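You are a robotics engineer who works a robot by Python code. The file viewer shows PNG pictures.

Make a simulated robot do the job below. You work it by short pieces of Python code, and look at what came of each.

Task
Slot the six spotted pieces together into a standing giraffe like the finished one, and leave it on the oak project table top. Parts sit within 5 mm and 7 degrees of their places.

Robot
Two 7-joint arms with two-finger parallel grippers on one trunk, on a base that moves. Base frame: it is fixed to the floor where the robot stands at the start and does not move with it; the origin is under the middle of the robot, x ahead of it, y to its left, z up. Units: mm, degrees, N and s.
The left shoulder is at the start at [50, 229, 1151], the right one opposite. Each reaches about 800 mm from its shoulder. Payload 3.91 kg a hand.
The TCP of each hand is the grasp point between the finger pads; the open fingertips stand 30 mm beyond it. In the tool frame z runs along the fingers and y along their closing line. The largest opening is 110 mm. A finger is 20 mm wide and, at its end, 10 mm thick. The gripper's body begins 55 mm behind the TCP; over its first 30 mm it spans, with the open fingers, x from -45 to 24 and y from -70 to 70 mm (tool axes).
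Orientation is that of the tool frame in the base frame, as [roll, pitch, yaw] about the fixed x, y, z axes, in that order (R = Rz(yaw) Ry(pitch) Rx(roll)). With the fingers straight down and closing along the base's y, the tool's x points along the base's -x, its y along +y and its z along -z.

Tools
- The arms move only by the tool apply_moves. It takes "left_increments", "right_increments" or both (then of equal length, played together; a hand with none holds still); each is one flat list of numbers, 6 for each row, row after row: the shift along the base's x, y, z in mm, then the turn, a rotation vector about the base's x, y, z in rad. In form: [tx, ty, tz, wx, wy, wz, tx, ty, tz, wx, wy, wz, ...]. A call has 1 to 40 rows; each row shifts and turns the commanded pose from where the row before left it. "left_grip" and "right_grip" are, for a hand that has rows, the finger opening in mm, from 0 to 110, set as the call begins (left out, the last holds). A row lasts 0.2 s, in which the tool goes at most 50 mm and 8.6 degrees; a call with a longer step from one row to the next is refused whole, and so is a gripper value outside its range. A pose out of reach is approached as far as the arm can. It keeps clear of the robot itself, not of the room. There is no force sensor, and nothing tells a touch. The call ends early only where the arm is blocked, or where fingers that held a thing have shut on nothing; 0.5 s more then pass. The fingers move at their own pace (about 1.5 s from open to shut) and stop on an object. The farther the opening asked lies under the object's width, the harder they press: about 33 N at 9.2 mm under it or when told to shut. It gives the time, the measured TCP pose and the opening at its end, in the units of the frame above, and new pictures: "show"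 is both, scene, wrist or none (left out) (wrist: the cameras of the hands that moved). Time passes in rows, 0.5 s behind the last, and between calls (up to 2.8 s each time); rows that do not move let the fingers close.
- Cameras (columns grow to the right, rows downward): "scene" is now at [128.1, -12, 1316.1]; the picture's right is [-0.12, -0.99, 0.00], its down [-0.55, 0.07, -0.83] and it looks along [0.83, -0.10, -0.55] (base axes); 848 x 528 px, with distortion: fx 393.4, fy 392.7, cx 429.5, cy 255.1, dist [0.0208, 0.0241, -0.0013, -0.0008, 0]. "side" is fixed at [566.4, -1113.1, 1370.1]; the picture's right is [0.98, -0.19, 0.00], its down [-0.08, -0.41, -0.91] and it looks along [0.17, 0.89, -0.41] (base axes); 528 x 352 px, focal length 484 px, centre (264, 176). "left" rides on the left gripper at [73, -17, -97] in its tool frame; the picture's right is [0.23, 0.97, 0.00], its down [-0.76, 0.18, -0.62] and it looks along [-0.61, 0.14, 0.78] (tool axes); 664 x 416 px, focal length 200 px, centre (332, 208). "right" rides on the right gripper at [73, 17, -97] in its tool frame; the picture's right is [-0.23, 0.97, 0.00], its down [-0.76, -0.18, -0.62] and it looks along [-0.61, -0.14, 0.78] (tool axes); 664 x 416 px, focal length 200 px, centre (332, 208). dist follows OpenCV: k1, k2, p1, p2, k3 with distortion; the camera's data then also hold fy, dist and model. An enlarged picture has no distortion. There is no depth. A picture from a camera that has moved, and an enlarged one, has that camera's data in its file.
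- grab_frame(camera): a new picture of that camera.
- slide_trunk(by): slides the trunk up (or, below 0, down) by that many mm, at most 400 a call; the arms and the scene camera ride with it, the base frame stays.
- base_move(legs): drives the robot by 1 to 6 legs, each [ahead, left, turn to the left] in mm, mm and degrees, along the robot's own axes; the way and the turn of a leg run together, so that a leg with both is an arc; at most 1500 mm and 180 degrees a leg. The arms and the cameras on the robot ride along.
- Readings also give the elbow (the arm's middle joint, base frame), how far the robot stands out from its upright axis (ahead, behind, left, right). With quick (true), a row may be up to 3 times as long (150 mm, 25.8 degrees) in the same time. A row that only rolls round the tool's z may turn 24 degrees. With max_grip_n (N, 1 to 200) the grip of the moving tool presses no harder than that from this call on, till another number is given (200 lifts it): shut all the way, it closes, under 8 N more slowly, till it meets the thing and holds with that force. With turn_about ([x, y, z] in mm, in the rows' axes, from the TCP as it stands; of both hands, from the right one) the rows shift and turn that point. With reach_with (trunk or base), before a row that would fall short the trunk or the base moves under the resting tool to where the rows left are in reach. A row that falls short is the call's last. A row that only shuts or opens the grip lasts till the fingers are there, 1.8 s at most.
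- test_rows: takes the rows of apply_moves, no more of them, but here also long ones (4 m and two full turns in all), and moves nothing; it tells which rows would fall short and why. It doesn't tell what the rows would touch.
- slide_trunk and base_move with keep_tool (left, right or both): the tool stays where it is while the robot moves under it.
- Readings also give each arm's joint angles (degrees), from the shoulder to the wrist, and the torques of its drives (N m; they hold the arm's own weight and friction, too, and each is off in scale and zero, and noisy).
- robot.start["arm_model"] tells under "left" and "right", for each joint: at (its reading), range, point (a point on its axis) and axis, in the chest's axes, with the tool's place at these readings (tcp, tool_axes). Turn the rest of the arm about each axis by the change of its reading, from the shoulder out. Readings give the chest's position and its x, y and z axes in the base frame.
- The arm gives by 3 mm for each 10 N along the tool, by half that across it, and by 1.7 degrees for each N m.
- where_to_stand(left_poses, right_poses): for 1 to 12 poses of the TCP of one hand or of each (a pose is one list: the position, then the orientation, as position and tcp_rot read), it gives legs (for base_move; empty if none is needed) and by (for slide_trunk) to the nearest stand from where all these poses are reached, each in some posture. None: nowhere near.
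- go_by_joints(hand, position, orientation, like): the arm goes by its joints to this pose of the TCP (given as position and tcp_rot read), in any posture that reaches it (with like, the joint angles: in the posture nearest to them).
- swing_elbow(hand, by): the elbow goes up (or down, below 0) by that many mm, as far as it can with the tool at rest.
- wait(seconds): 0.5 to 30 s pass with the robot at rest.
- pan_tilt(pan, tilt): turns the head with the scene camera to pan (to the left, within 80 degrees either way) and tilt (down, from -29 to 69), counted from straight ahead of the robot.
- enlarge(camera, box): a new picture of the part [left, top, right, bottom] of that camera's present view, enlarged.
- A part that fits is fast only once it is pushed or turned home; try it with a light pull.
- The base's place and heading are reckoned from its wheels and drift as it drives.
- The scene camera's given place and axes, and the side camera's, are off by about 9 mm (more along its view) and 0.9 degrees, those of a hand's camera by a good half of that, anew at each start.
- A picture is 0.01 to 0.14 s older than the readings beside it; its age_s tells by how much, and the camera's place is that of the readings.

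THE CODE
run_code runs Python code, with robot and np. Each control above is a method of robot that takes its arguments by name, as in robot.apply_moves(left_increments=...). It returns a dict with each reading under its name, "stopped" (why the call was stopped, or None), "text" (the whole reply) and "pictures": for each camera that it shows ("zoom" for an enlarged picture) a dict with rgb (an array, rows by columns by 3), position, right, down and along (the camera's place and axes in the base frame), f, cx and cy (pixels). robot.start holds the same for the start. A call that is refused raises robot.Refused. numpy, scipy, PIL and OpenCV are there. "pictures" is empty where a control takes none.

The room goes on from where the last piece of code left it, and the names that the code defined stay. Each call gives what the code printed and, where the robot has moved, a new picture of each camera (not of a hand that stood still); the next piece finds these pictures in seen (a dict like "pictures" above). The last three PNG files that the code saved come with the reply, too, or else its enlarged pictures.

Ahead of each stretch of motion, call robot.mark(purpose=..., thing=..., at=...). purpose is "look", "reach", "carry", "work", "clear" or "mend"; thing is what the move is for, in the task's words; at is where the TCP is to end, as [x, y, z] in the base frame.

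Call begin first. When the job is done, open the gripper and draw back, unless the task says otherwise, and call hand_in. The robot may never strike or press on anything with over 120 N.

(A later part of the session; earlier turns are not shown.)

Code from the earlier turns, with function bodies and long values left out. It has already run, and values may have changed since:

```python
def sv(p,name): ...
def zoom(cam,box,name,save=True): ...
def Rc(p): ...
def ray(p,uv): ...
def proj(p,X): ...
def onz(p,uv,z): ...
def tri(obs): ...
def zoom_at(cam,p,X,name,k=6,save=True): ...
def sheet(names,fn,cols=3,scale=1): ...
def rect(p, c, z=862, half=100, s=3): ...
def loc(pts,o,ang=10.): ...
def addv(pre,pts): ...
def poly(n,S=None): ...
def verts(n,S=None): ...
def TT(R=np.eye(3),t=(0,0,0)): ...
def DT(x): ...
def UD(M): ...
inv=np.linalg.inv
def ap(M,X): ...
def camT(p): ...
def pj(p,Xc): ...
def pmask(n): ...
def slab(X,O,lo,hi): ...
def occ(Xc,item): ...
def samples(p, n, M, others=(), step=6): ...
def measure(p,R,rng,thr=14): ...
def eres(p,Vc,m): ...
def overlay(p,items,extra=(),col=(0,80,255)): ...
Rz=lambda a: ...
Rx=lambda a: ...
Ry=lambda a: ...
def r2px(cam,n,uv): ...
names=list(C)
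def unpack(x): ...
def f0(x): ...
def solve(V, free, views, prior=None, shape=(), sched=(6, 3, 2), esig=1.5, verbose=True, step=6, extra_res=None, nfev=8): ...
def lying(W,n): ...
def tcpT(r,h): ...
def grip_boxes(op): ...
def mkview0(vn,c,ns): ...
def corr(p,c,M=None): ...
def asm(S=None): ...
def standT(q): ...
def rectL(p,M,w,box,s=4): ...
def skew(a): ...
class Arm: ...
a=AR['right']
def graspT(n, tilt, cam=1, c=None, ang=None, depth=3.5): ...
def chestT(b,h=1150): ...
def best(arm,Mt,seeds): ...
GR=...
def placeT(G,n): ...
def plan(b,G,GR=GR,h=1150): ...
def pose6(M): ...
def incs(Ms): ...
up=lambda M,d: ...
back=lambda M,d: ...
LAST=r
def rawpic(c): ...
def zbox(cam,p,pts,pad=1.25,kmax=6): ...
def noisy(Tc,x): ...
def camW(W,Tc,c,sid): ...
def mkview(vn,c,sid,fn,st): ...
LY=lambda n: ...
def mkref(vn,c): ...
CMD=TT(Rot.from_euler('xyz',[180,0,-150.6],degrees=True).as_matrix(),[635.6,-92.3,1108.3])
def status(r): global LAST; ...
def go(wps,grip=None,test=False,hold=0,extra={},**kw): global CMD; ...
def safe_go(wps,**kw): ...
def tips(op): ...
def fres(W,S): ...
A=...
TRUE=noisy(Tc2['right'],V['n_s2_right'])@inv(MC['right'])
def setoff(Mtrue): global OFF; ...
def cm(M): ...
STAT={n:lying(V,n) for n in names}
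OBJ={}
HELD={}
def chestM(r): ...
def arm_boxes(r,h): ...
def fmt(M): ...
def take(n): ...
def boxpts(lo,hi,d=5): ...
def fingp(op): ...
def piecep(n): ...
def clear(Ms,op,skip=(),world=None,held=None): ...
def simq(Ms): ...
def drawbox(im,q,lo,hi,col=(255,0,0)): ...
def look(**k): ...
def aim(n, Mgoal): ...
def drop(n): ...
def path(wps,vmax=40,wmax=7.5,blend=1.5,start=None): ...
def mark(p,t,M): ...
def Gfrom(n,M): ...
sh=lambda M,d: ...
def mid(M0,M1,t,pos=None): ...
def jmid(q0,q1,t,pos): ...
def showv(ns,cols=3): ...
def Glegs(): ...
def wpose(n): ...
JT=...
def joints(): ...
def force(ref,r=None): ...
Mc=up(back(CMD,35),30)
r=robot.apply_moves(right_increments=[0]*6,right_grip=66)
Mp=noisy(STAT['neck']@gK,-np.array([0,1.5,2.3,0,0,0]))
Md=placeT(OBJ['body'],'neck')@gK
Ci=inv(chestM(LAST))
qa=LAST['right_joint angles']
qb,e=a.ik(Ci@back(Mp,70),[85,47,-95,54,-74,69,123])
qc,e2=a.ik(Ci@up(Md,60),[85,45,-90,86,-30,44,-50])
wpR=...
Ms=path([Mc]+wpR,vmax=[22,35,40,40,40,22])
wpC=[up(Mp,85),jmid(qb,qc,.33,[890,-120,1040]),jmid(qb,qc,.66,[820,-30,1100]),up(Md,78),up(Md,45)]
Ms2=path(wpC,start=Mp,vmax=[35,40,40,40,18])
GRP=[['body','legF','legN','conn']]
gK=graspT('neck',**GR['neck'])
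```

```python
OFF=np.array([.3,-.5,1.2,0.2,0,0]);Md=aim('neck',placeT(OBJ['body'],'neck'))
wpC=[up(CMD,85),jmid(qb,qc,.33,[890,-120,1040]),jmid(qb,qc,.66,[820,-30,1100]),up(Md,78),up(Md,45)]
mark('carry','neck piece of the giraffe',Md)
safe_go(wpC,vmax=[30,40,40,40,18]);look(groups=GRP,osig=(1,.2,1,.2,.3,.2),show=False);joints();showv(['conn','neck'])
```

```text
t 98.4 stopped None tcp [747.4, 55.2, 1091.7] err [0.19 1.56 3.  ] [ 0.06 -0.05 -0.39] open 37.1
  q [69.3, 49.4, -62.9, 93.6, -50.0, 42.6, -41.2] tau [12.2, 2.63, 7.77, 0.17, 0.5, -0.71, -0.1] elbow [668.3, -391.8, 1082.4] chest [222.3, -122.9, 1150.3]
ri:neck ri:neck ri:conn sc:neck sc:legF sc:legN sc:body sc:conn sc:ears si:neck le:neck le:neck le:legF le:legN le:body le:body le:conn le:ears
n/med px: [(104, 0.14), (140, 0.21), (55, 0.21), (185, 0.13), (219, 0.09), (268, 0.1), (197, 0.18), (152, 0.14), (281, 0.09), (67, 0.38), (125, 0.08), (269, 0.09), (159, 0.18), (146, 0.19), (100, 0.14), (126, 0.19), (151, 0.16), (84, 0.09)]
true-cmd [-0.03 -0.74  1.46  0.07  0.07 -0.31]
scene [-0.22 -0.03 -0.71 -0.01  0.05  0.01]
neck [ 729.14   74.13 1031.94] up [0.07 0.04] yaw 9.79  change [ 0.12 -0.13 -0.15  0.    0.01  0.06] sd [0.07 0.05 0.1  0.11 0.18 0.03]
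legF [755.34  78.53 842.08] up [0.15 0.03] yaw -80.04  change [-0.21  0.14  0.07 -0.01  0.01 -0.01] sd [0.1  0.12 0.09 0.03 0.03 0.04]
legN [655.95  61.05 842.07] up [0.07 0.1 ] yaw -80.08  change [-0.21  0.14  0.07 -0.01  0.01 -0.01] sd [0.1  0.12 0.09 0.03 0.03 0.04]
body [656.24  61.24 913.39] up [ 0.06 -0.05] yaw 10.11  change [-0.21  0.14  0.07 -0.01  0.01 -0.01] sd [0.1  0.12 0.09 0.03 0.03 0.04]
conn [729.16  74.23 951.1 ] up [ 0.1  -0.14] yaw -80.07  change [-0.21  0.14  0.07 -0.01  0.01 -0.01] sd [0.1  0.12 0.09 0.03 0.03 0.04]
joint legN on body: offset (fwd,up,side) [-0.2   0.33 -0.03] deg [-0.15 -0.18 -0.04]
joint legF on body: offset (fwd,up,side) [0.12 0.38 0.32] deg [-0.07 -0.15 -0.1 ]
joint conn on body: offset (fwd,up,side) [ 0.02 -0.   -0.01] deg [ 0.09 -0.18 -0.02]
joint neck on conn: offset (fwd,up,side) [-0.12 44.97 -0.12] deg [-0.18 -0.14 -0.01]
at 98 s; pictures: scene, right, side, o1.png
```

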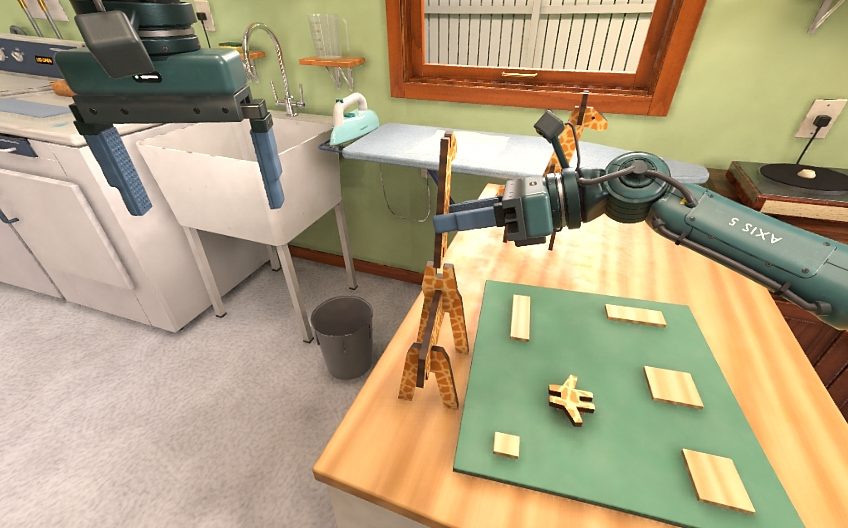

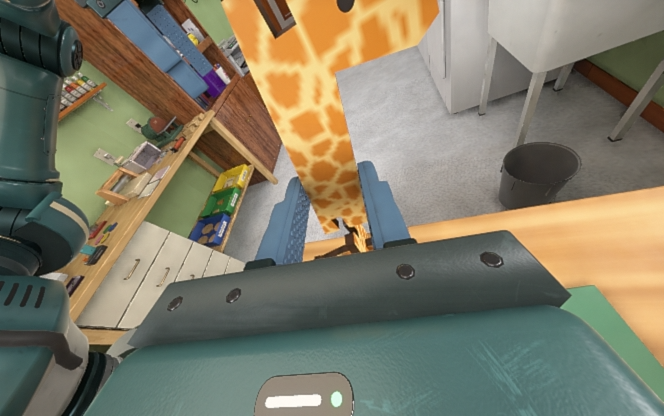

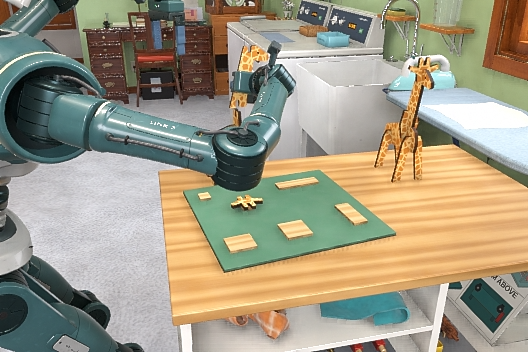

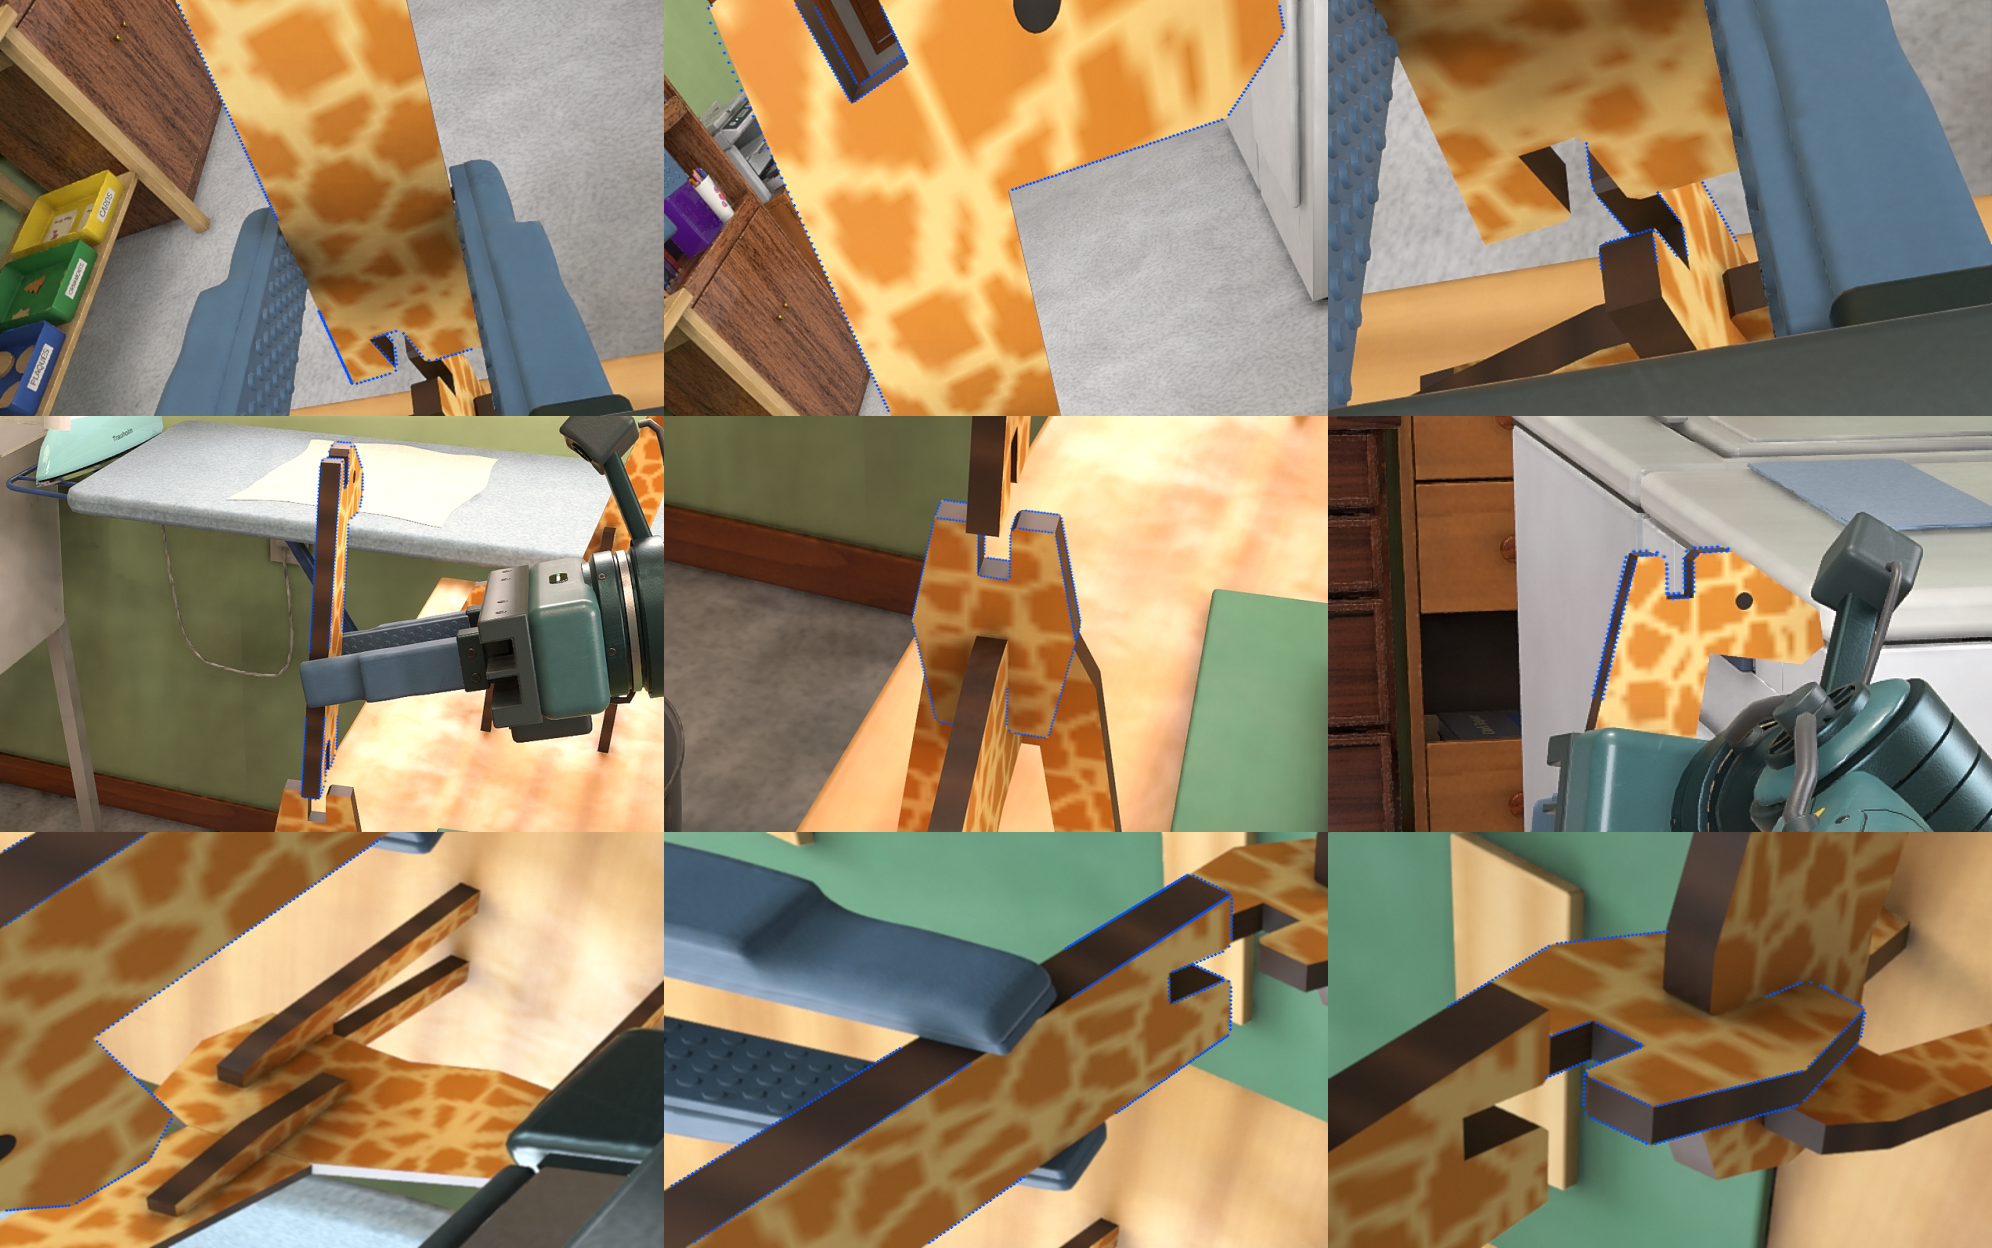

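```python
REF=LAST;Md=aim('neck',OBJ['conn']@inv(placeT(np.eye(4),'conn'))@A['neck']);mark('work','neck piece of the giraffe',Md)
go([up(Md,-5.5)],vmax=4.5,blend=.8);force(REF)
go([up(Md,-1)],vmax=5)
look(groups=GRP,osig=(1,.2,1,.3,.5,.3),show=False);joints();showv(['neck'])
```

```text
t 101.2 stopped None tcp [749.0, 54.8, 1045.2] err [1.63 1.29 7.06] [0.39 0.05 0.01] open 37.1
  q [62.6, 48.4, -61.6, 92.1, -48.8, 41.6, -48.6] tau [8.48, 2.82, 4.83, -0.34, -0.16, 0.13, -0.29] elbow [659.5, -392.2, 1054.4] chest [221.7, -123.1, 1150.5]
force on hand [0.92 0.46 6.44]
t 101.5 stopped None tcp [749.2, 54.9, 1045.4] err [1.83 1.39 2.76] [ 0.14  0.   -0.06] open 37.1
  q [62.9, 48.4, -61.7, 92.0, -49.0, 41.9, -48.2] tau [11.45, 3.27, 6.89, 0.74, 0.39, -0.36, -0.13] elbow [659.3, -393.0, 1056.6] chest [222.2, -122.9, 1150.2]
ri:neck ri:neck ri:body ri:conn sc:neck sc:legF sc:legN sc:body sc:conn sc:ears si:neck le:neck le:legF le:legN le:body le:body le:conn le:ears
n/med px: [(77, 0.16), (139, 0.18), (30, 0.17), (63, 0.28), (153, 0.14), (219, 0.15), (270, 0.09), (188, 0.15), (118, 0.06), (282, 0.09), (72, 0.36), (217, 0.32), (143, 0.19), (177, 0.13), (82, 0.09), (126, 0.18), (101, 0.13), (86, 0.1)]
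true-cmd [ 0.53 -0.89  2.12 -0.01  0.09 -0.28]
neck [729.68  73.98 986.62] up [ 0.17 -0.18] yaw 10.16  change [-0.07  0.03 -0.09  0.14  0.2  -0.04] sd [0.08 0.05 0.13 0.12 0.18 0.04]
legF [755.31  78.59 842.  ] up [ 0.24 -0.06] yaw -80.06  change [ 0.08  0.05  0.03  0.11 -0.02 -0.07] sd [0.1  0.12 0.09 0.03 0.03 0.04]
legN [655.92  61.15 842.12] up [0.16 0.01] yaw -80.10  change [ 0.08  0.05  0.03  0.11 -0.02 -0.07] sd [0.1  0.12 0.09 0.03 0.03 0.04]
body [656.32  61.23 913.44] up [ 0.15 -0.15] yaw 10.09  change [ 0.08  0.05  0.03  0.11 -0.02 -0.07] sd [0.1  0.12 0.09 0.03 0.03 0.04]
conn [729.3   74.13 951.06] up [ 0.19 -0.23] yaw -80.09  change [ 0.08  0.05  0.03  0.11 -0.02 -0.07] sd [0.1  0.12 0.09 0.03 0.03 0.04]
joint legN on body: offset (fwd,up,side) [-0.2   0.33 -0.03] deg [-0.15 -0.18 -0.04]
joint legF on body: offset (fwd,up,side) [0.12 0.38 0.32] deg [-0.07 -0.15 -0.1 ]
joint conn on body: offset (fwd,up,side) [ 0.02 -0.   -0.01] deg [ 0.09 -0.18 -0.02]
joint neck on conn: offset (fwd,up,side) [ 0.26 -0.3   0.04] deg [-0.05  0.26  0.01]
at 102 s; pictures: scene, right, side, o1.png
```

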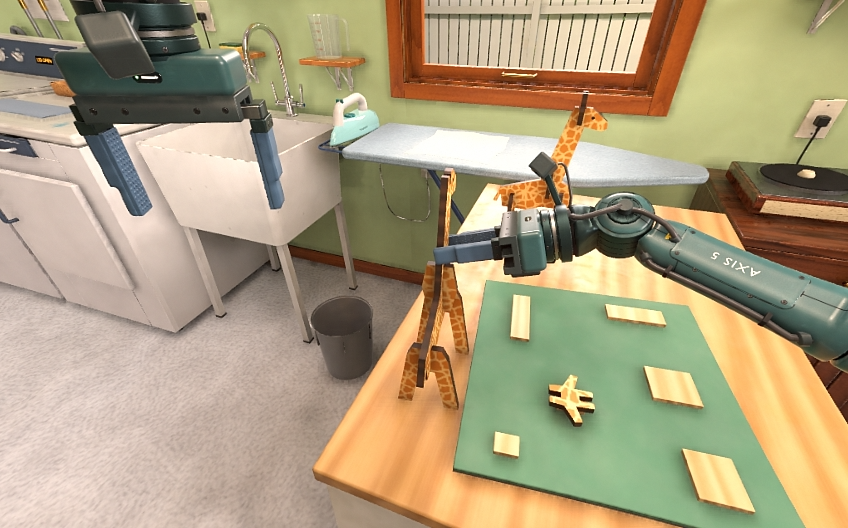

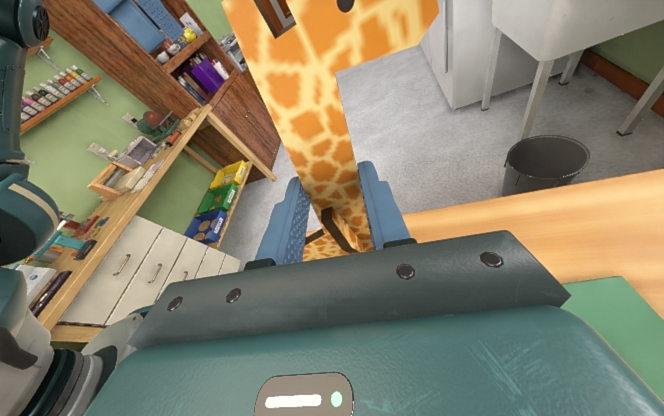

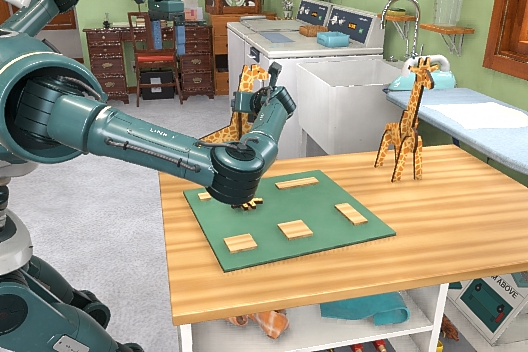

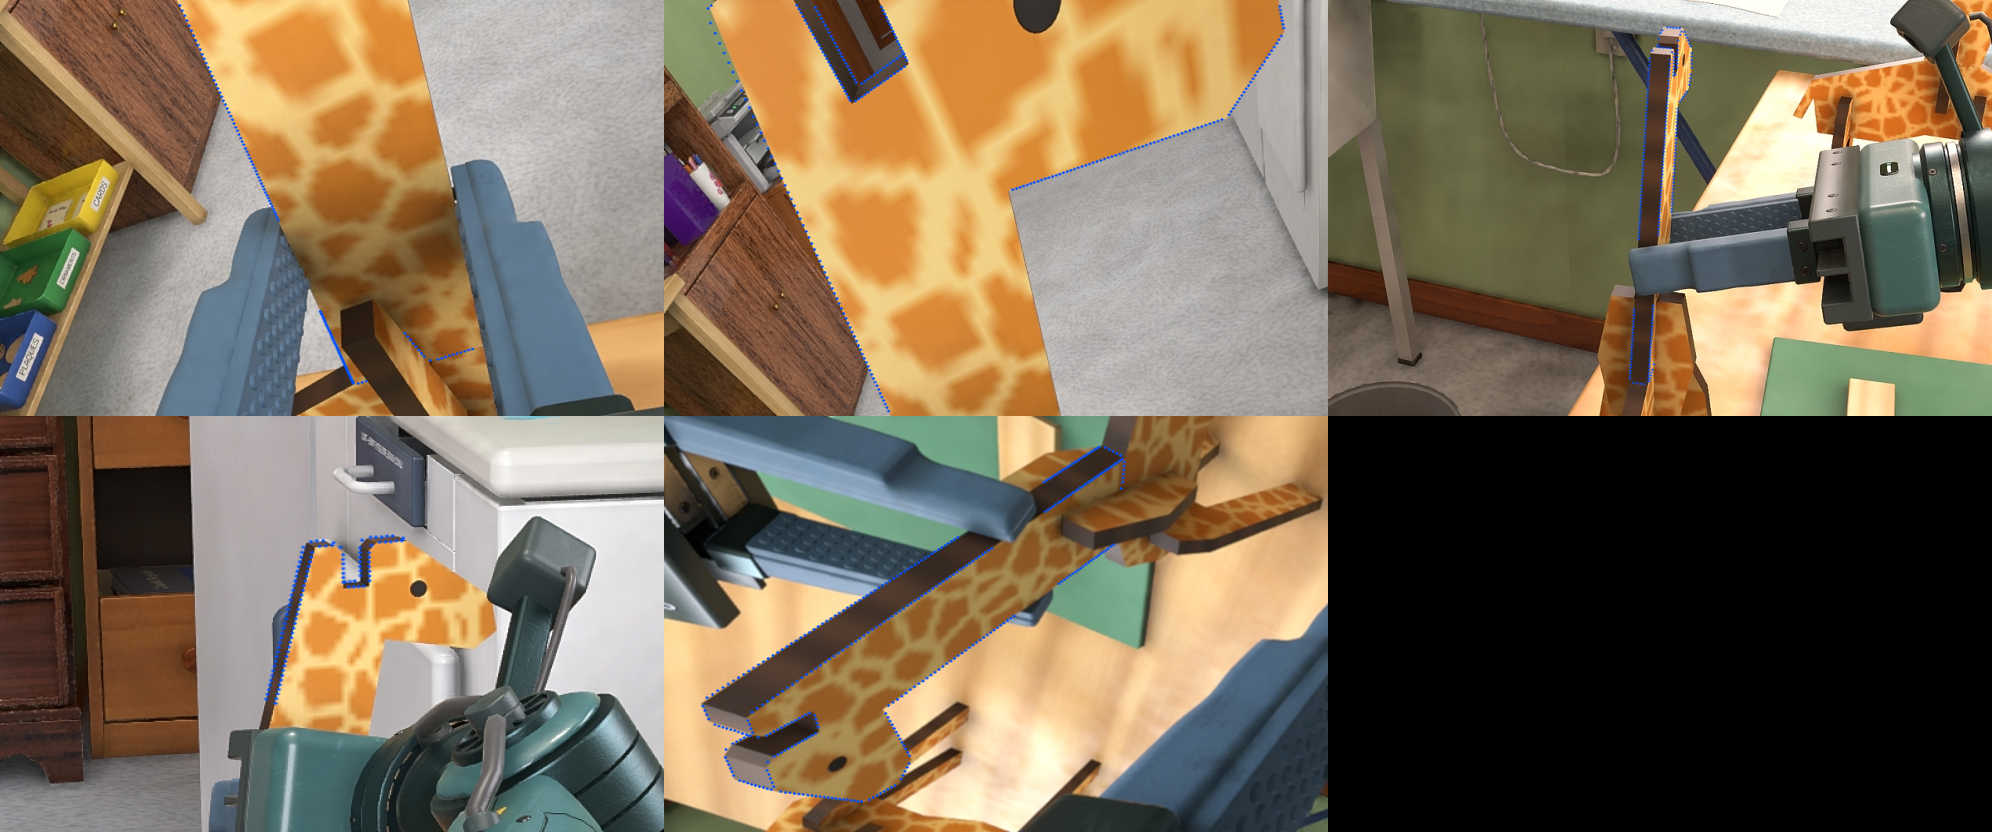

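```python
Mc=back(CMD,45);mark('clear','neck piece of the giraffe',Mc)
r=robot.apply_moves(right_increments=[0]*6,right_grip=56);status(r);drop('neck')
look(groups=GRP,osig=(1,.5,1,1,1,1),show=False);joints();showv(['neck'])
GR['ears']=dict(tilt=20,cam=1,c=(0,52));gE=graspT('ears',**GR['ears']);Mp=noisy(STAT['ears']@gE,-np.array([1,1.5,2.6,0,0,0]))
Md=placeT(OBJ['body'],'ears')@gE
qa=LAST['right_joint angles'];qb,e=a.ik(Ci@back(Mp,70),[90,62,-95,111,-94,69,-24]);qc,e2=a.ik(Ci@up(Md,50),[130,9,-116,102,-130,88,-65]);print(qb,e,qc,e2)
wpR=[jmid(qa,qb,.35,[750,-55,1030]),back(Mp,65),back(Mp,.5)]
Ms=path([Mc]+wpR,vmax=[22,40,40,22]);print(len(Ms));clear(Ms,44)
wpC=[up(Mp,80),jmid(qb,qc,.4,[715,-70,1120]),jmid(qb,qc,.75,[722,10,1205]),up(Md,68),up(Md,37)]
Ms2=path(wpC,start=Mp,vmax=[35,40,40,40,18]);print(len(Ms2));clear(Ms2+[Md],27,skip=['ears'],held={'ears':inv(gE)});print(simq(Ms+Ms2)[::5])
print(robot.test_rows(right_increments=incs([CMD,Mc]+wpR+wpC+[up(Md,-5),back(Md,60)]))['text'])
```

```text
t 102.3 stopped None tcp [749.3, 55.0, 1045.4] err [1.93 1.49 2.76] [ 0.11 -0.06  0.15] open 56.2
  q [63.0, 48.4, -61.8, 92.0, -49.1, 41.9, -48.1] tau [12.04, 2.27, 7.57, 0.83, 0.57, -0.57, -0.13] elbow [659.4, -391.1, 1058.1] chest [222.3, -122.9, 1150.3]
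ri:body ri:conn ri:neck ri:neck sc:legF sc:legN sc:body sc:conn sc:neck sc:ears si:neck le:legF le:legN le:body le:body le:conn le:neck le:ears
n/med px: [(66, 0.14), (90, 0.8), (174, 0.25), (182, 0.31), (218, 0.13), (264, 0.09), (189, 0.17), (107, 0.14), (162, 0.19), (284, 0.1), (70, 0.27), (152, 0.28), (163, 0.42), (71, 0.32), (124, 0.23), (86, 0.68), (225, 0.33), (87, 0.11)]
true-cmd [ 0.7  -1.08  2.15 -0.09  0.2   0.01]
scene [-0.04  0.02 -0.72 -0.    0.06 -0.  ]
legF [755.12  78.42 841.89] up [0.32 0.03] yaw -80.08  change [-0.11  0.06  0.02 -0.07 -0.02 -0.09] sd [0.11 0.14 0.09 0.03 0.03 0.04]
legN [655.71  61.   842.17] up [0.24 0.1 ] yaw -80.11  change [-0.11  0.06  0.02 -0.07 -0.02 -0.09] sd [0.11 0.14 0.09 0.03 0.03 0.04]
body [656.21  61.19 913.5 ] up [ 0.23 -0.06] yaw 10.07  change [-0.11  0.06  0.02 -0.07 -0.02 -0.09] sd [0.11 0.14 0.09 0.03 0.03 0.04]
conn [729.25  74.13 950.99] up [ 0.27 -0.14] yaw -80.11  change [-0.11  0.06  0.02 -0.07 -0.02 -0.09] sd [0.11 0.14 0.09 0.03 0.03 0.04]
neck [728.93  74.14 987.39] up [2.1  0.39] yaw 10.09  change [-0.72  0.77 -0.29 -0.22 -0.08 -1.99] sd [0.14 0.14 0.14 0.06 0.11 0.07]
joint legN on body: offset (fwd,up,side) [-0.2   0.33 -0.03] deg [-0.15 -0.18 -0.04]
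joint legF on body: offset (fwd,up,side) [0.12 0.38 0.32] deg [-0.07 -0.15 -0.1 ]
joint conn on body: offset (fwd,up,side) [ 0.02 -0.   -0.01] deg [ 0.09 -0.18 -0.02]
joint neck on conn: offset (fwd,up,side) [ 0.18  0.52 -0.26] deg [-0.2   0.2  -1.89]
[ 82.09  75.93 -85.49 113.85 -81.84  71.16 -34.57] 0.02272407101823992 [ 130.6    16.91 -111.25  103.14 -122.6    88.47  -75.79] 0.032184448986537106
17
hand obj [66, 69, 79, 96, 114, 132, 146, 152, 147, 143, 141, 137, 123, 104, 87, 77, 73]
hand tab [157, 157, 160, 164, 168, 171, 171, 169, 164, 156, 149, 138, 124, 106, 90, 80, 77]
fing obj [2, 2, 2, 16, 35, 53, 71, 90, 112, 90, 71, 54, 39, 21, 8, 5, 4]
fing tab [176, 177, 180, 182, 180, 174, 162, 148, 131, 112, 94, 76, 58, 38, 22, 12, 9]
25
hand obj [146, 147, 150, 155, 157, 147, 137, 134, 128, 114, 108, 106, 108, 112, 118, 126, 126, 111, 95, 81, 70, 64, 62, 62, 63, 63]
hand tab [76, 82, 99, 125, 155, 181, 204, 227, 251, 276, 294, 308, 319, 329, 340, 351, 360, 363, 357, 348, 338, 326, 314, 306, 303, 266]
fing obj [160, 161, 164, 167, 169, 164, 150, 139, 129, 122, 116, 104, 92, 80, 69, 62, 59, 59, 61, 66, 70, 67, 60, 52, 49, 14]
fing tab [8, 14, 31, 57, 87, 113, 137, 161, 185, 209, 230, 248, 263, 278, 293, 308, 322, 334, 344, 354, 361, 359, 352, 344, 341, 304]
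ears obj [120, 121, 123, 127, 128, 125, 115, 106, 100, 95, 94, 86, 74, 62, 52, 45, 44, 37, 28, 26, 29, 26, 19, 10, 7, 0]
ears tab [12, 18, 35, 61, 89, 114, 135, 156, 176, 197, 215, 230, 242, 253, 265, 277, 288, 298, 306, 315, 320, 318, 311, 303, 300, 263]
[[  62   49  -62   93  -49   41  -48    0]
 [  65   60  -62   97  -50   52  -49    0]
 [  73   73  -73  110  -75   68  -38    0]
 [  68   71  -80  112  -90   65  -32    0]
 [  73   71  -77  114  -87   71  -31    0]
 [  97   59  -80  115  -88   89  -38    0]
 [ 123   41  -97  110  -91   90  -56    0]
 [ 133   25 -107  105 -107   88  -71    0]
 [ 130   17 -112  104 -123   88  -74    0]]
every row is in reach
at 102 s; pictures: scene, right, side, o1.png
```

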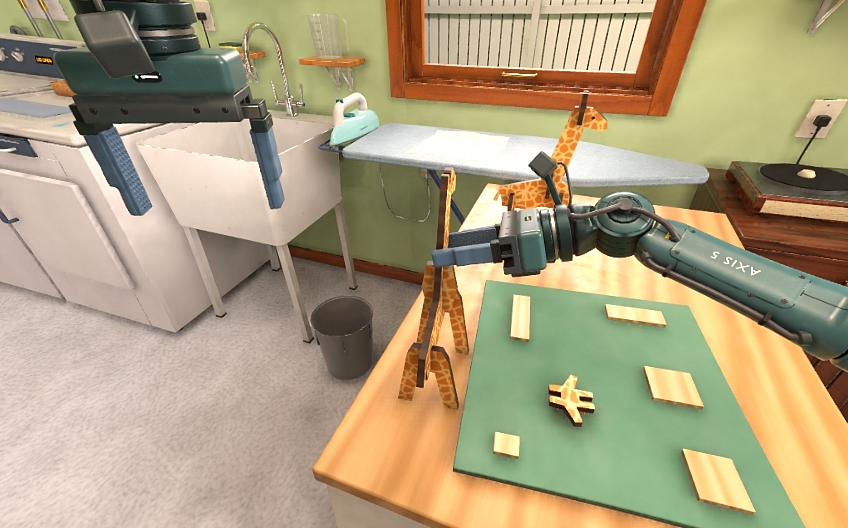

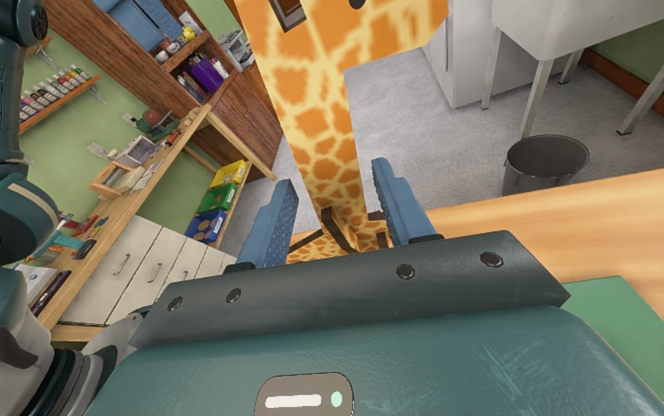

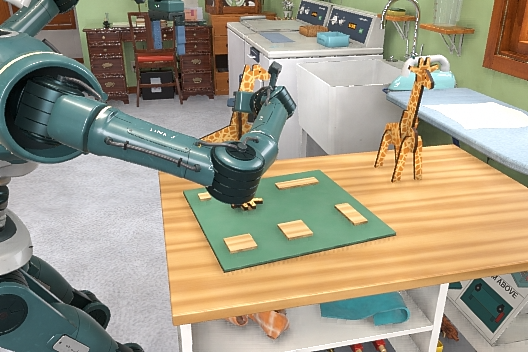

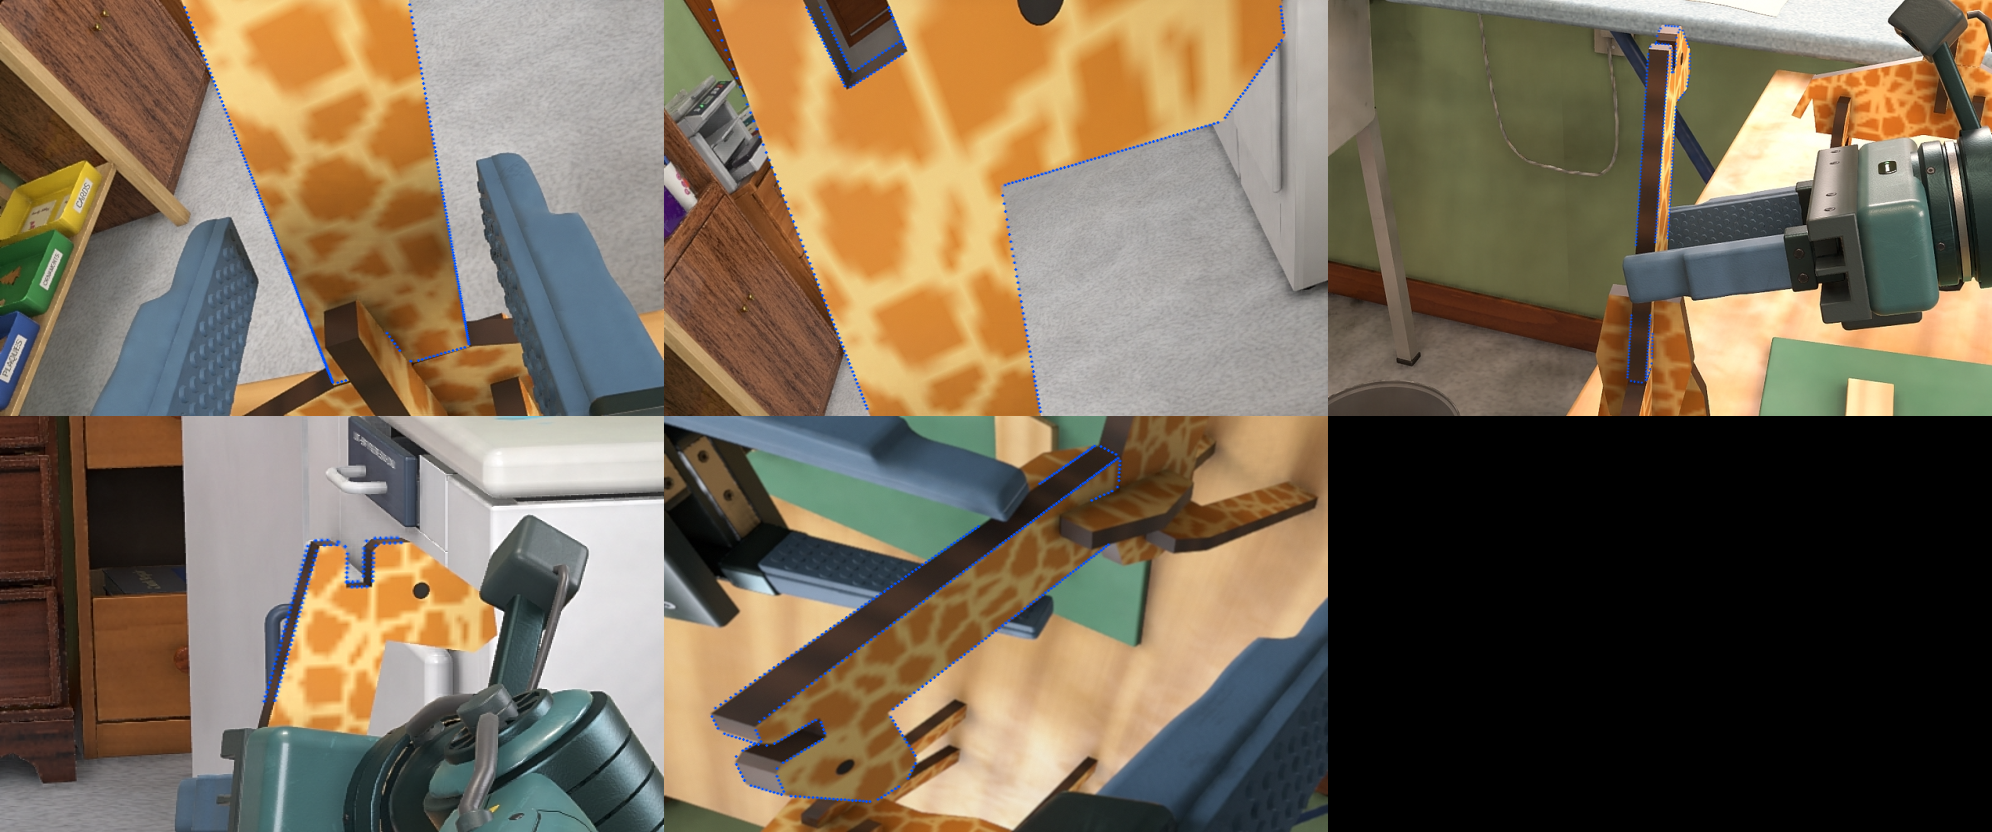

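```python
go([Mc],vmax=18,blend=.8)
mark('reach','ears piece of the giraffe',Mp)
safe_go(wpR,vmax=[40,40,22],grip=42);OFF=np.array([1,1.5,2.6,0,0,0])
look(osig=(1,.5,1,1,1,1),show=False);joints();print(UD(inv(STAT['ears']@gE)@TRUE));showv(['ears','neck','conn'])
def cent(n):
    P=poly(n);Q=np.roll(P,-1,0);c=P[:,0]*Q[:,1]-Q[:,0]*P[:,1];return np.r_[((P+Q)*c[:,None]).sum(0)/3/c.sum(),0],c.sum()/2
def tobody():
    for n in OBJ:
        M=inv(OBJ['body'])@OBJ[n];N=placeT(np.eye(4),n);c=cent(n)[0];print(n,'centre off body frame',ap(M,c)-ap(N,c),'deg',UD(M@inv(N))[3:])
tobody();print({n:cent(n) for n in names})
```

```text
t 103.8 stopped None tcp [759.4, 12.5, 1056.3] err [1.97 1.38 2.42] [ 0.1  -0.08 -0.05] open 56.2
  q [61.1, 54.4, -58.2, 93.8, -45.4, 46.1, -50.4] tau [11.53, 3.57, 7.26, 0.75, 0.55, -0.61, -0.06] elbow [646.8, -422.5, 1064.9] chest [222.3, -122.8, 1150.3]
t 107.0 stopped None tcp [724.8, -150.4, 885.4] err [0.26 2.38 2.46] [ 0.05 -0.28 -0.14] open 41.8
  q [65.3, 69.9, -77.5, 111.2, -91.3, 65.6, -32.2] tau [7.33, 3.53, 6.83, -0.48, 0.17, -0.43, -0.15] elbow [616.5, -488.9, 1101.4] chest [220.8, -122.0, 1151.5]
ri:ears sc:legF sc:legN sc:body sc:conn sc:neck sc:ears si:neck le:legF le:legN le:body le:body le:conn le:neck le:ears
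n/med px: [(230, 0.08), (217, 0.1), (269, 0.1), (188, 0.16), (145, 0.07), (201, 0.12), (229, 0.09), (145, 0.16), (153, 0.19), (167, 0.11), (68, 0.05), (135, 0.13), (128, 0.11), (244, 0.17), (81, 0.12)]
true-cmd [ 0.16  1.54  3.79  0.07 -0.11 -0.05]
legF [755.34  78.51 842.1 ] up [0.1  0.02] yaw -80.05  change [-0.06  0.21 -0.23  0.21  0.03  0.03] sd [0.1  0.27 0.17 0.1  0.17 0.06]
legN [655.89  61.11 842.15] up [0.07 0.03] yaw -80.07  change [-0.07 -0.03 -0.19  0.18  0.04 -0.04] sd [0.1  0.16 0.15 0.06 0.09 0.05]
body [656.23  61.13 913.53] up [0.09 0.03] yaw 10.05  change [ 0.    0.03  0.06 -0.11 -0.02  0.13] sd [0.13 0.17 0.12 0.1  0.06 0.13]
conn [728.77  74.02 951.1 ] up [0.86 0.2 ] yaw -79.81  change [ 0.03  0.11  0.49 -0.64  0.29  0.24] sd [0.14 0.15 0.16 0.15 0.15 0.12]
neck [729.24  74.2  987.18] up [1.94 0.4 ] yaw 10.11  change [ 0.33 -0.2  -0.   -0.04  0.02  0.15] sd [0.15 0.11 0.13 0.06 0.12 0.08]
joint legN on body: offset (fwd,up,side) [-0.24  0.27 -0.05] deg [-0.   -0.12  0.02]
joint legF on body: offset (fwd,up,side) [0.03 0.34 0.17] deg [ 0.01 -0.1  -0.01]
joint conn on body: offset (fwd,up,side) [-0.15 -0.09 -0.03] deg [-0.03  0.14 -0.79]
joint neck on conn: offset (fwd,up,side) [ 0.31  0.2  -0.07] deg [-0.01 -0.08 -1.1 ]
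[ 0.58 -0.83 -1.56 -0.13  0.05  0.  ]
legF centre off body frame [0.07 0.32 0.17] deg [ 0.01 -0.1  -0.01]
legN centre off body frame [-0.23  0.25 -0.05] deg [-0.   -0.12  0.02]
body centre off body frame [ 0. -0.  0.] deg [-0. -0.  0.]
conn centre off body frame [ 0.14 -0.08 -0.04] deg [-0.03  0.14 -0.79]
neck centre off body frame [ 2.66 -0.69 -0.19] deg [-0.04  0.06 -1.89]
{'body': (array([45.66, 35.92,  0.  ]), np.float64(8403.715568058897)), 'neck': (array([24.09, 79.09,  0.  ]), np.float64(6109.972945377284)), 'legF': (array([ 0.  , 63.09,  0.  ]), np.float64(5336.776521531097)), 'legN': (array([ 0.  , 54.85,  0.  ]), np.float64(4709.476065551019)), 'ears': (array([ 0. , 27.5,  0. ]), np.float64(1856.8142745233297)), 'conn': (array([-0.  , 36.66,  0.  ]), np.float64(2661.520269934388))}
at 107 s; pictures: scene, right, side, o1.png
```

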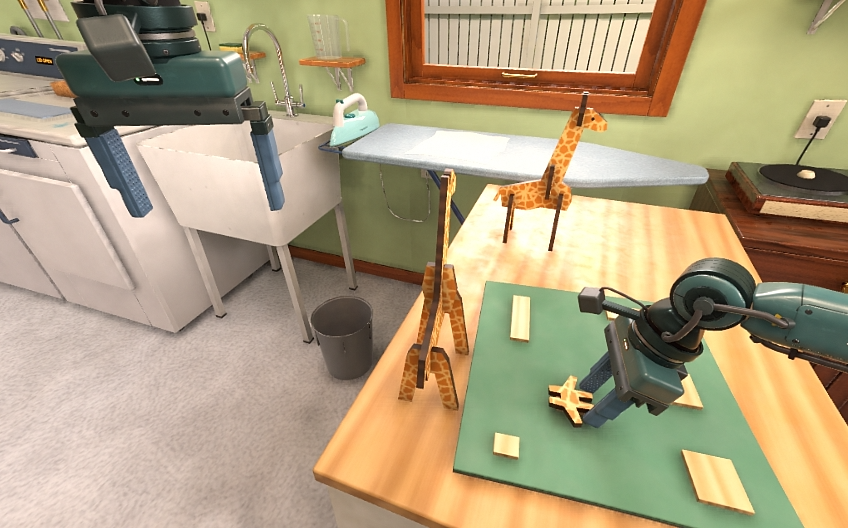

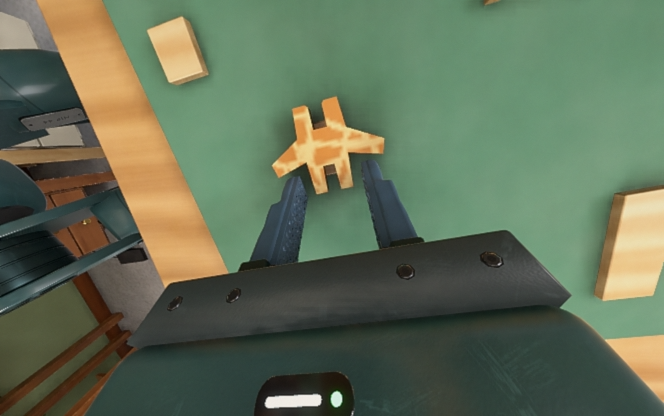

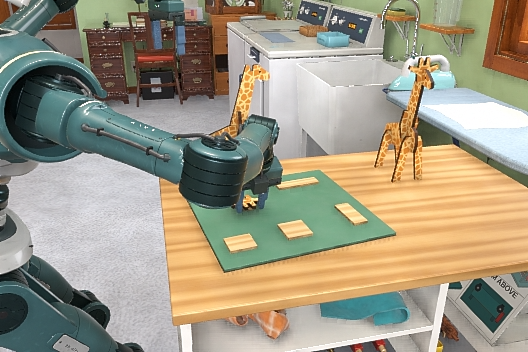

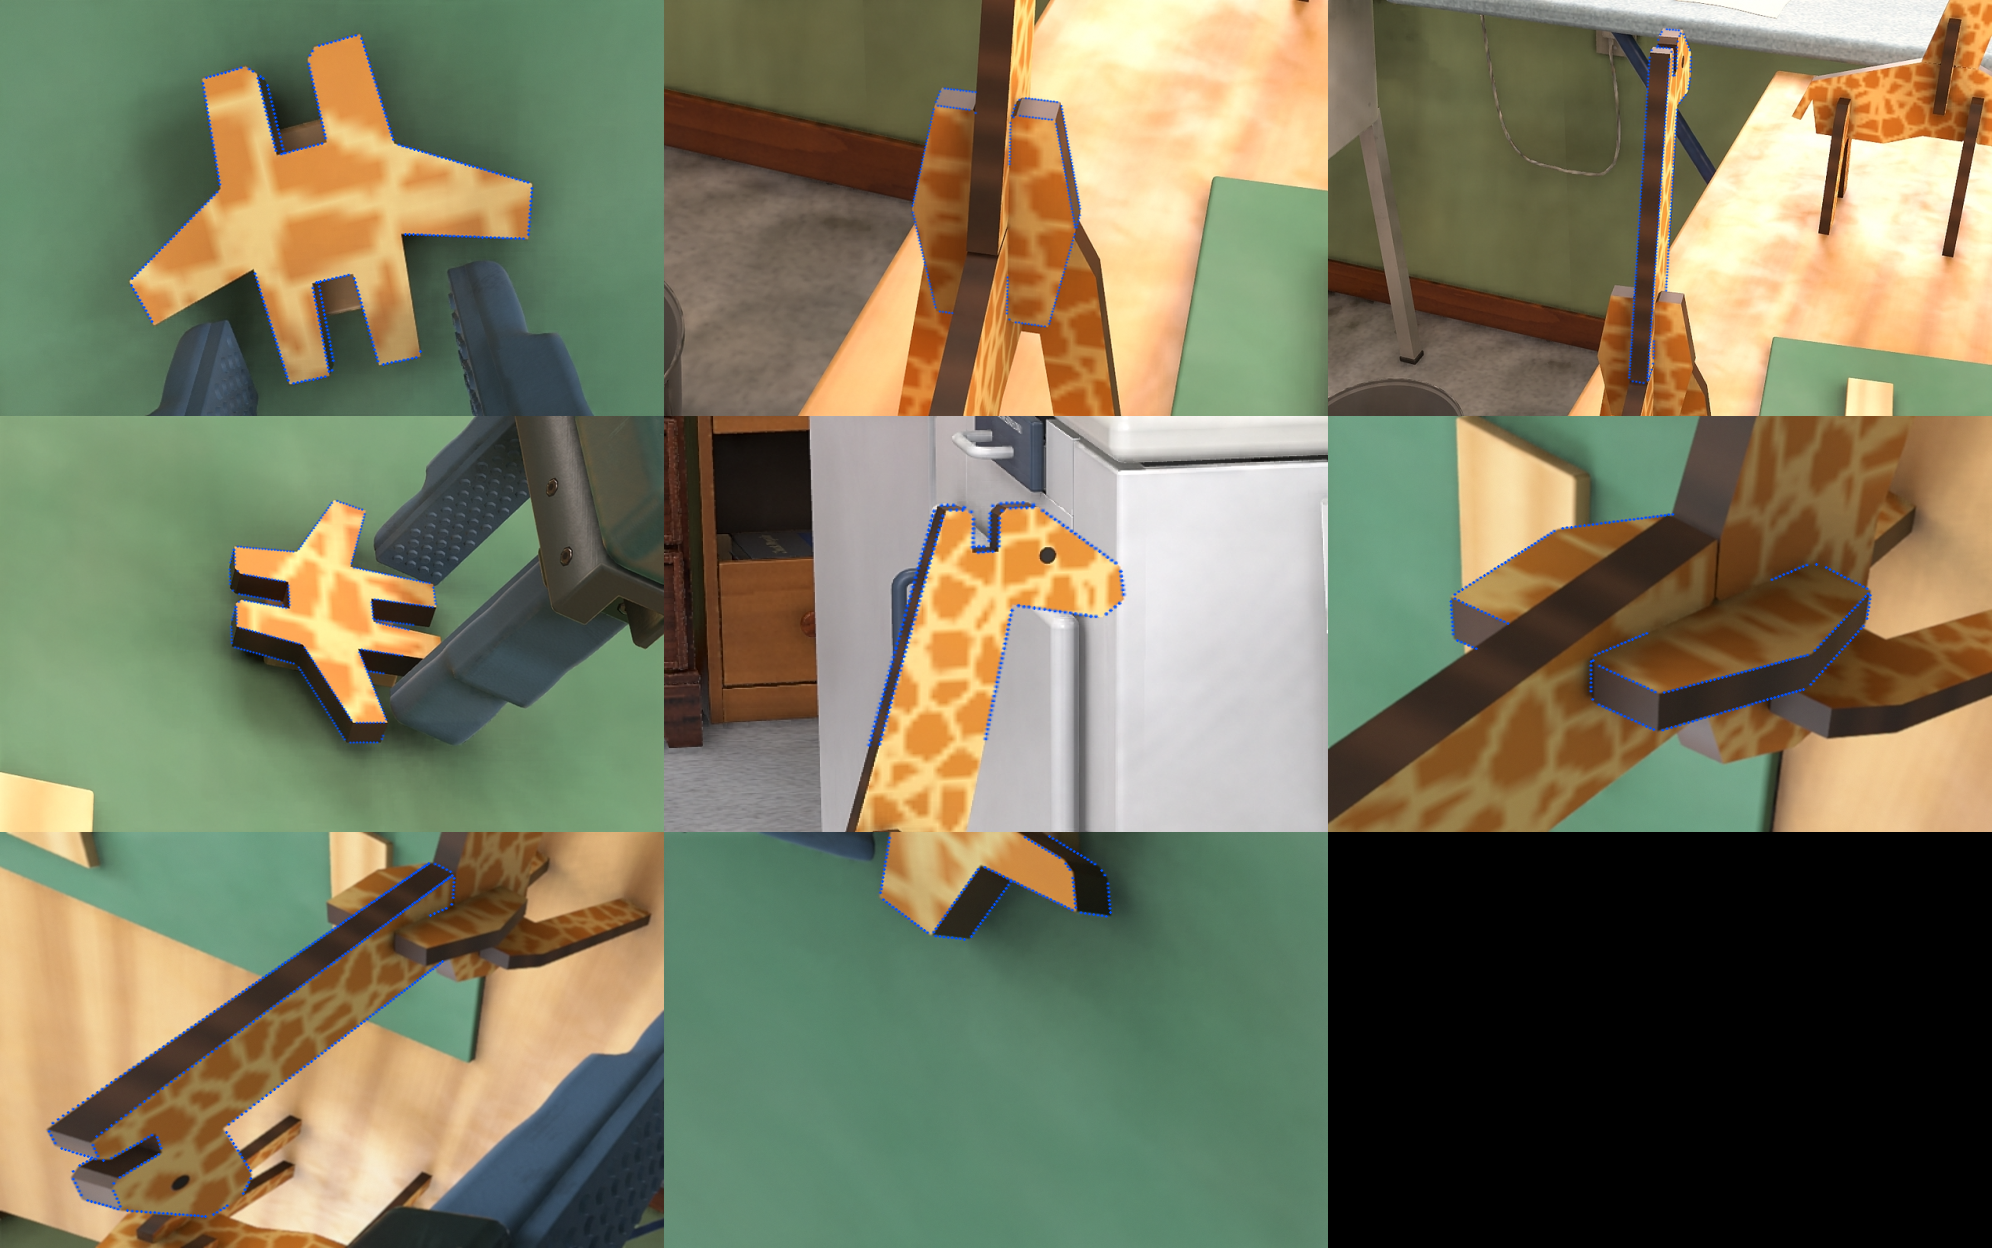

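```python
go([cm(STAT['ears']@gE)],grip=0,hold=4,extra=dict(max_grip_n=25))
GRP=[['body','legF','legN','conn','neck']]
take('ears');look(cams=('right','scene'),groups=GRP,osig=(.05,.05,.05,.02,.02,.02),show=False);dh=UD(gE@HELD['ears']);print(dh)
assert 23<LAST['right_opening']<29 and abs(dh).max()<3
for n in('legF','legN'): STAT[n]=OBJ.pop(n)
def wpose(n): return TRUE@HELD[n] if n in HELD else OBJ[n] if n in OBJ else STAT[n]
def joints():
    for n,(m,pm,pn) in JT.items():
        Rb=wpose('body')[:3,:3];I=np.eye(4);E=wpose(n)@inv(wpose(m)@inv(placeT(I,m))@placeT(I,n))
        print(f'joint {n} on {m}: offset (fwd,up,side)',Rb.T@(ap(wpose(n),pn())-ap(wpose(m),pm())),'deg',Rb.T@UD(E)[3:])
earsgoal=lambda:OBJ['neck']@inv(A['neck'])@placeT(np.eye(4),'ears')
OFF=np.array([.3,-.9,1,0,0,0]);Md=aim('ears',earsgoal())
wpC=[up(CMD,80),jmid(qb,qc,.4,[715,-70,1120]),jmid(qb,qc,.75,[724,10,1207]),up(Md,68),up(Md,38)]
mark('carry','ears piece of the giraffe',Md)
safe_go(wpC,vmax=[30,40,40,40,18]);look(osig=(.5,.3,.5,.3,.3,.3),show=False);joints();showv(['ears','neck'])
```

```text
t 108.5 stopped None tcp [726.0, -151.0, 882.3] err [0.65 1.64 1.02] [ 0.15  0.   -0.05] open 25.8
  q [65.2, 69.7, -77.5, 110.7, -91.1, 65.7, -32.5] tau [8.54, 3.35, 6.93, -0.18, 0.15, -0.34, -0.01] elbow [621.5, -486.8, 1104.5] chest [220.9, -122.0, 1151.5]
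ri:ears sc:ears sc:legF sc:legN sc:body sc:conn sc:neck
n/med px: [(212, 0.08), (204, 0.1), (218, 0.09), (265, 0.1), (180, 0.17), (142, 0.06), (200, 0.11)]
true-cmd [ 0.03  1.47  4.34  0.07 -0.1  -0.05]
ears [714.92 -92.   862.19] up [ 10.11 -56.4 ] yaw -169.84  change [ 0.2   0.51  0.19 -0.04  0.25  0.33] sd [0.05 0.03 0.22 0.33 0.29 0.06]
legF [755.34  78.51 842.1 ] up [0.1  0.02] yaw -80.05  change [ 0.  0.  0.  0. -0.  0.] sd [0.05 0.05 0.05 0.02 0.02 0.02]
legN [655.9   61.11 842.15] up [0.07 0.03] yaw -80.07  change [ 0.  0.  0.  0. -0.  0.] sd [0.05 0.05 0.05 0.02 0.02 0.02]
body [656.23  61.13 913.53] up [0.09 0.03] yaw 10.05  change [ 0.  0.  0.  0. -0.  0.] sd [0.05 0.05 0.05 0.02 0.02 0.02]
conn [728.78  74.01 951.11] up [0.86 0.2 ] yaw -79.81  change [ 0.  0.  0.  0. -0.  0.] sd [0.05 0.05 0.05 0.02 0.02 0.02]
neck [729.24  74.2  987.18] up [1.94 0.4 ] yaw 10.11  change [ 0.  0.  0.  0. -0.  0.] sd [0.05 0.05 0.05 0.02 0.02 0.02]
[ 0.2   0.51  0.19 -0.04  0.25  0.33]
t 113.6 stopped None tcp [744.8, 78.6, 1204.9] err [0.15 0.59 2.31] [0.06 0.07 0.18] open 25.8
  q [118.3, 19.5, -99.0, 101.6, -131.0, 96.1, -82.6] tau [11.33, 0.72, 6.29, -4.45, -0.78, 0.08, -0.06] elbow [650.2, -240.1, 1284.9] chest [222.4, -123.3, 1149.9]
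ri:ears ri:neck sc:body sc:conn sc:neck sc:legN sc:legF si:ears si:body si:conn si:neck le:ears le:body le:body le:conn le:neck le:legN le:legF
n/med px: [(191, 0.16), (197, 0.16), (191, 0.13), (130, 0.06), (200, 0.14), (260, 0.13), (219, 0.09), (56, 0.35), (193, 0.16), (70, 0.08), (182, 0.16), (123, 0.16), (77, 0.08), (117, 0.16), (108, 0.08), (245, 0.16), (153, 0.18), (156, 0.19)]
true-cmd [-0.26 -0.88  0.23  0.12  0.04  0.08]
ears [ 765.47   81.03 1141.93] up [1.99 0.26] yaw -79.88  change [ 0.02 -0.03 -0.08 -0.01 -0.06 -0.02] sd [0.06 0.05 0.27 0.36 0.19 0.07]
body [656.3   61.15 913.24] up [ 0.06 -0.  ] yaw 10.07  change [ 0.07 -0.29 -0.01  0.02  0.02  0.03] sd [0.06 0.08 0.08 0.09 0.05 0.08]
conn [728.8   73.99 951.  ] up [0.83 0.23] yaw -79.79  change [ 0.02 -0.11 -0.02  0.03  0.02  0.03] sd [0.1  0.11 0.11 0.12 0.13 0.11]
neck [729.33  74.18 987.19] up [1.89 0.42] yaw 10.11  change [ 0.08  0.01  0.03 -0.03  0.01  0.04] sd [0.1  0.11 0.08 0.05 0.1  0.06]
joint legN on body: offset (fwd,up,side) [-0.31  0.56 -0.05] deg [-0.02 -0.14 -0.01]
joint legF on body: offset (fwd,up,side) [-0.03  0.58  0.2 ] deg [-0.02 -0.12 -0.04]
joint conn on body: offset (fwd,up,side) [-0.19  0.05 -0.01] deg [-0.09  0.14 -0.79]
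joint neck on conn: offset (fwd,up,side) [ 0.39  0.32 -0.04] deg [-0.01 -0.09 -1.08]
joint ears on neck: offset (fwd,up,side) [-0.53 37.11 -0.19] deg [ 0.17  0.01 -0.08]
at 114 s; pictures: scene, right, side, o1.png
```

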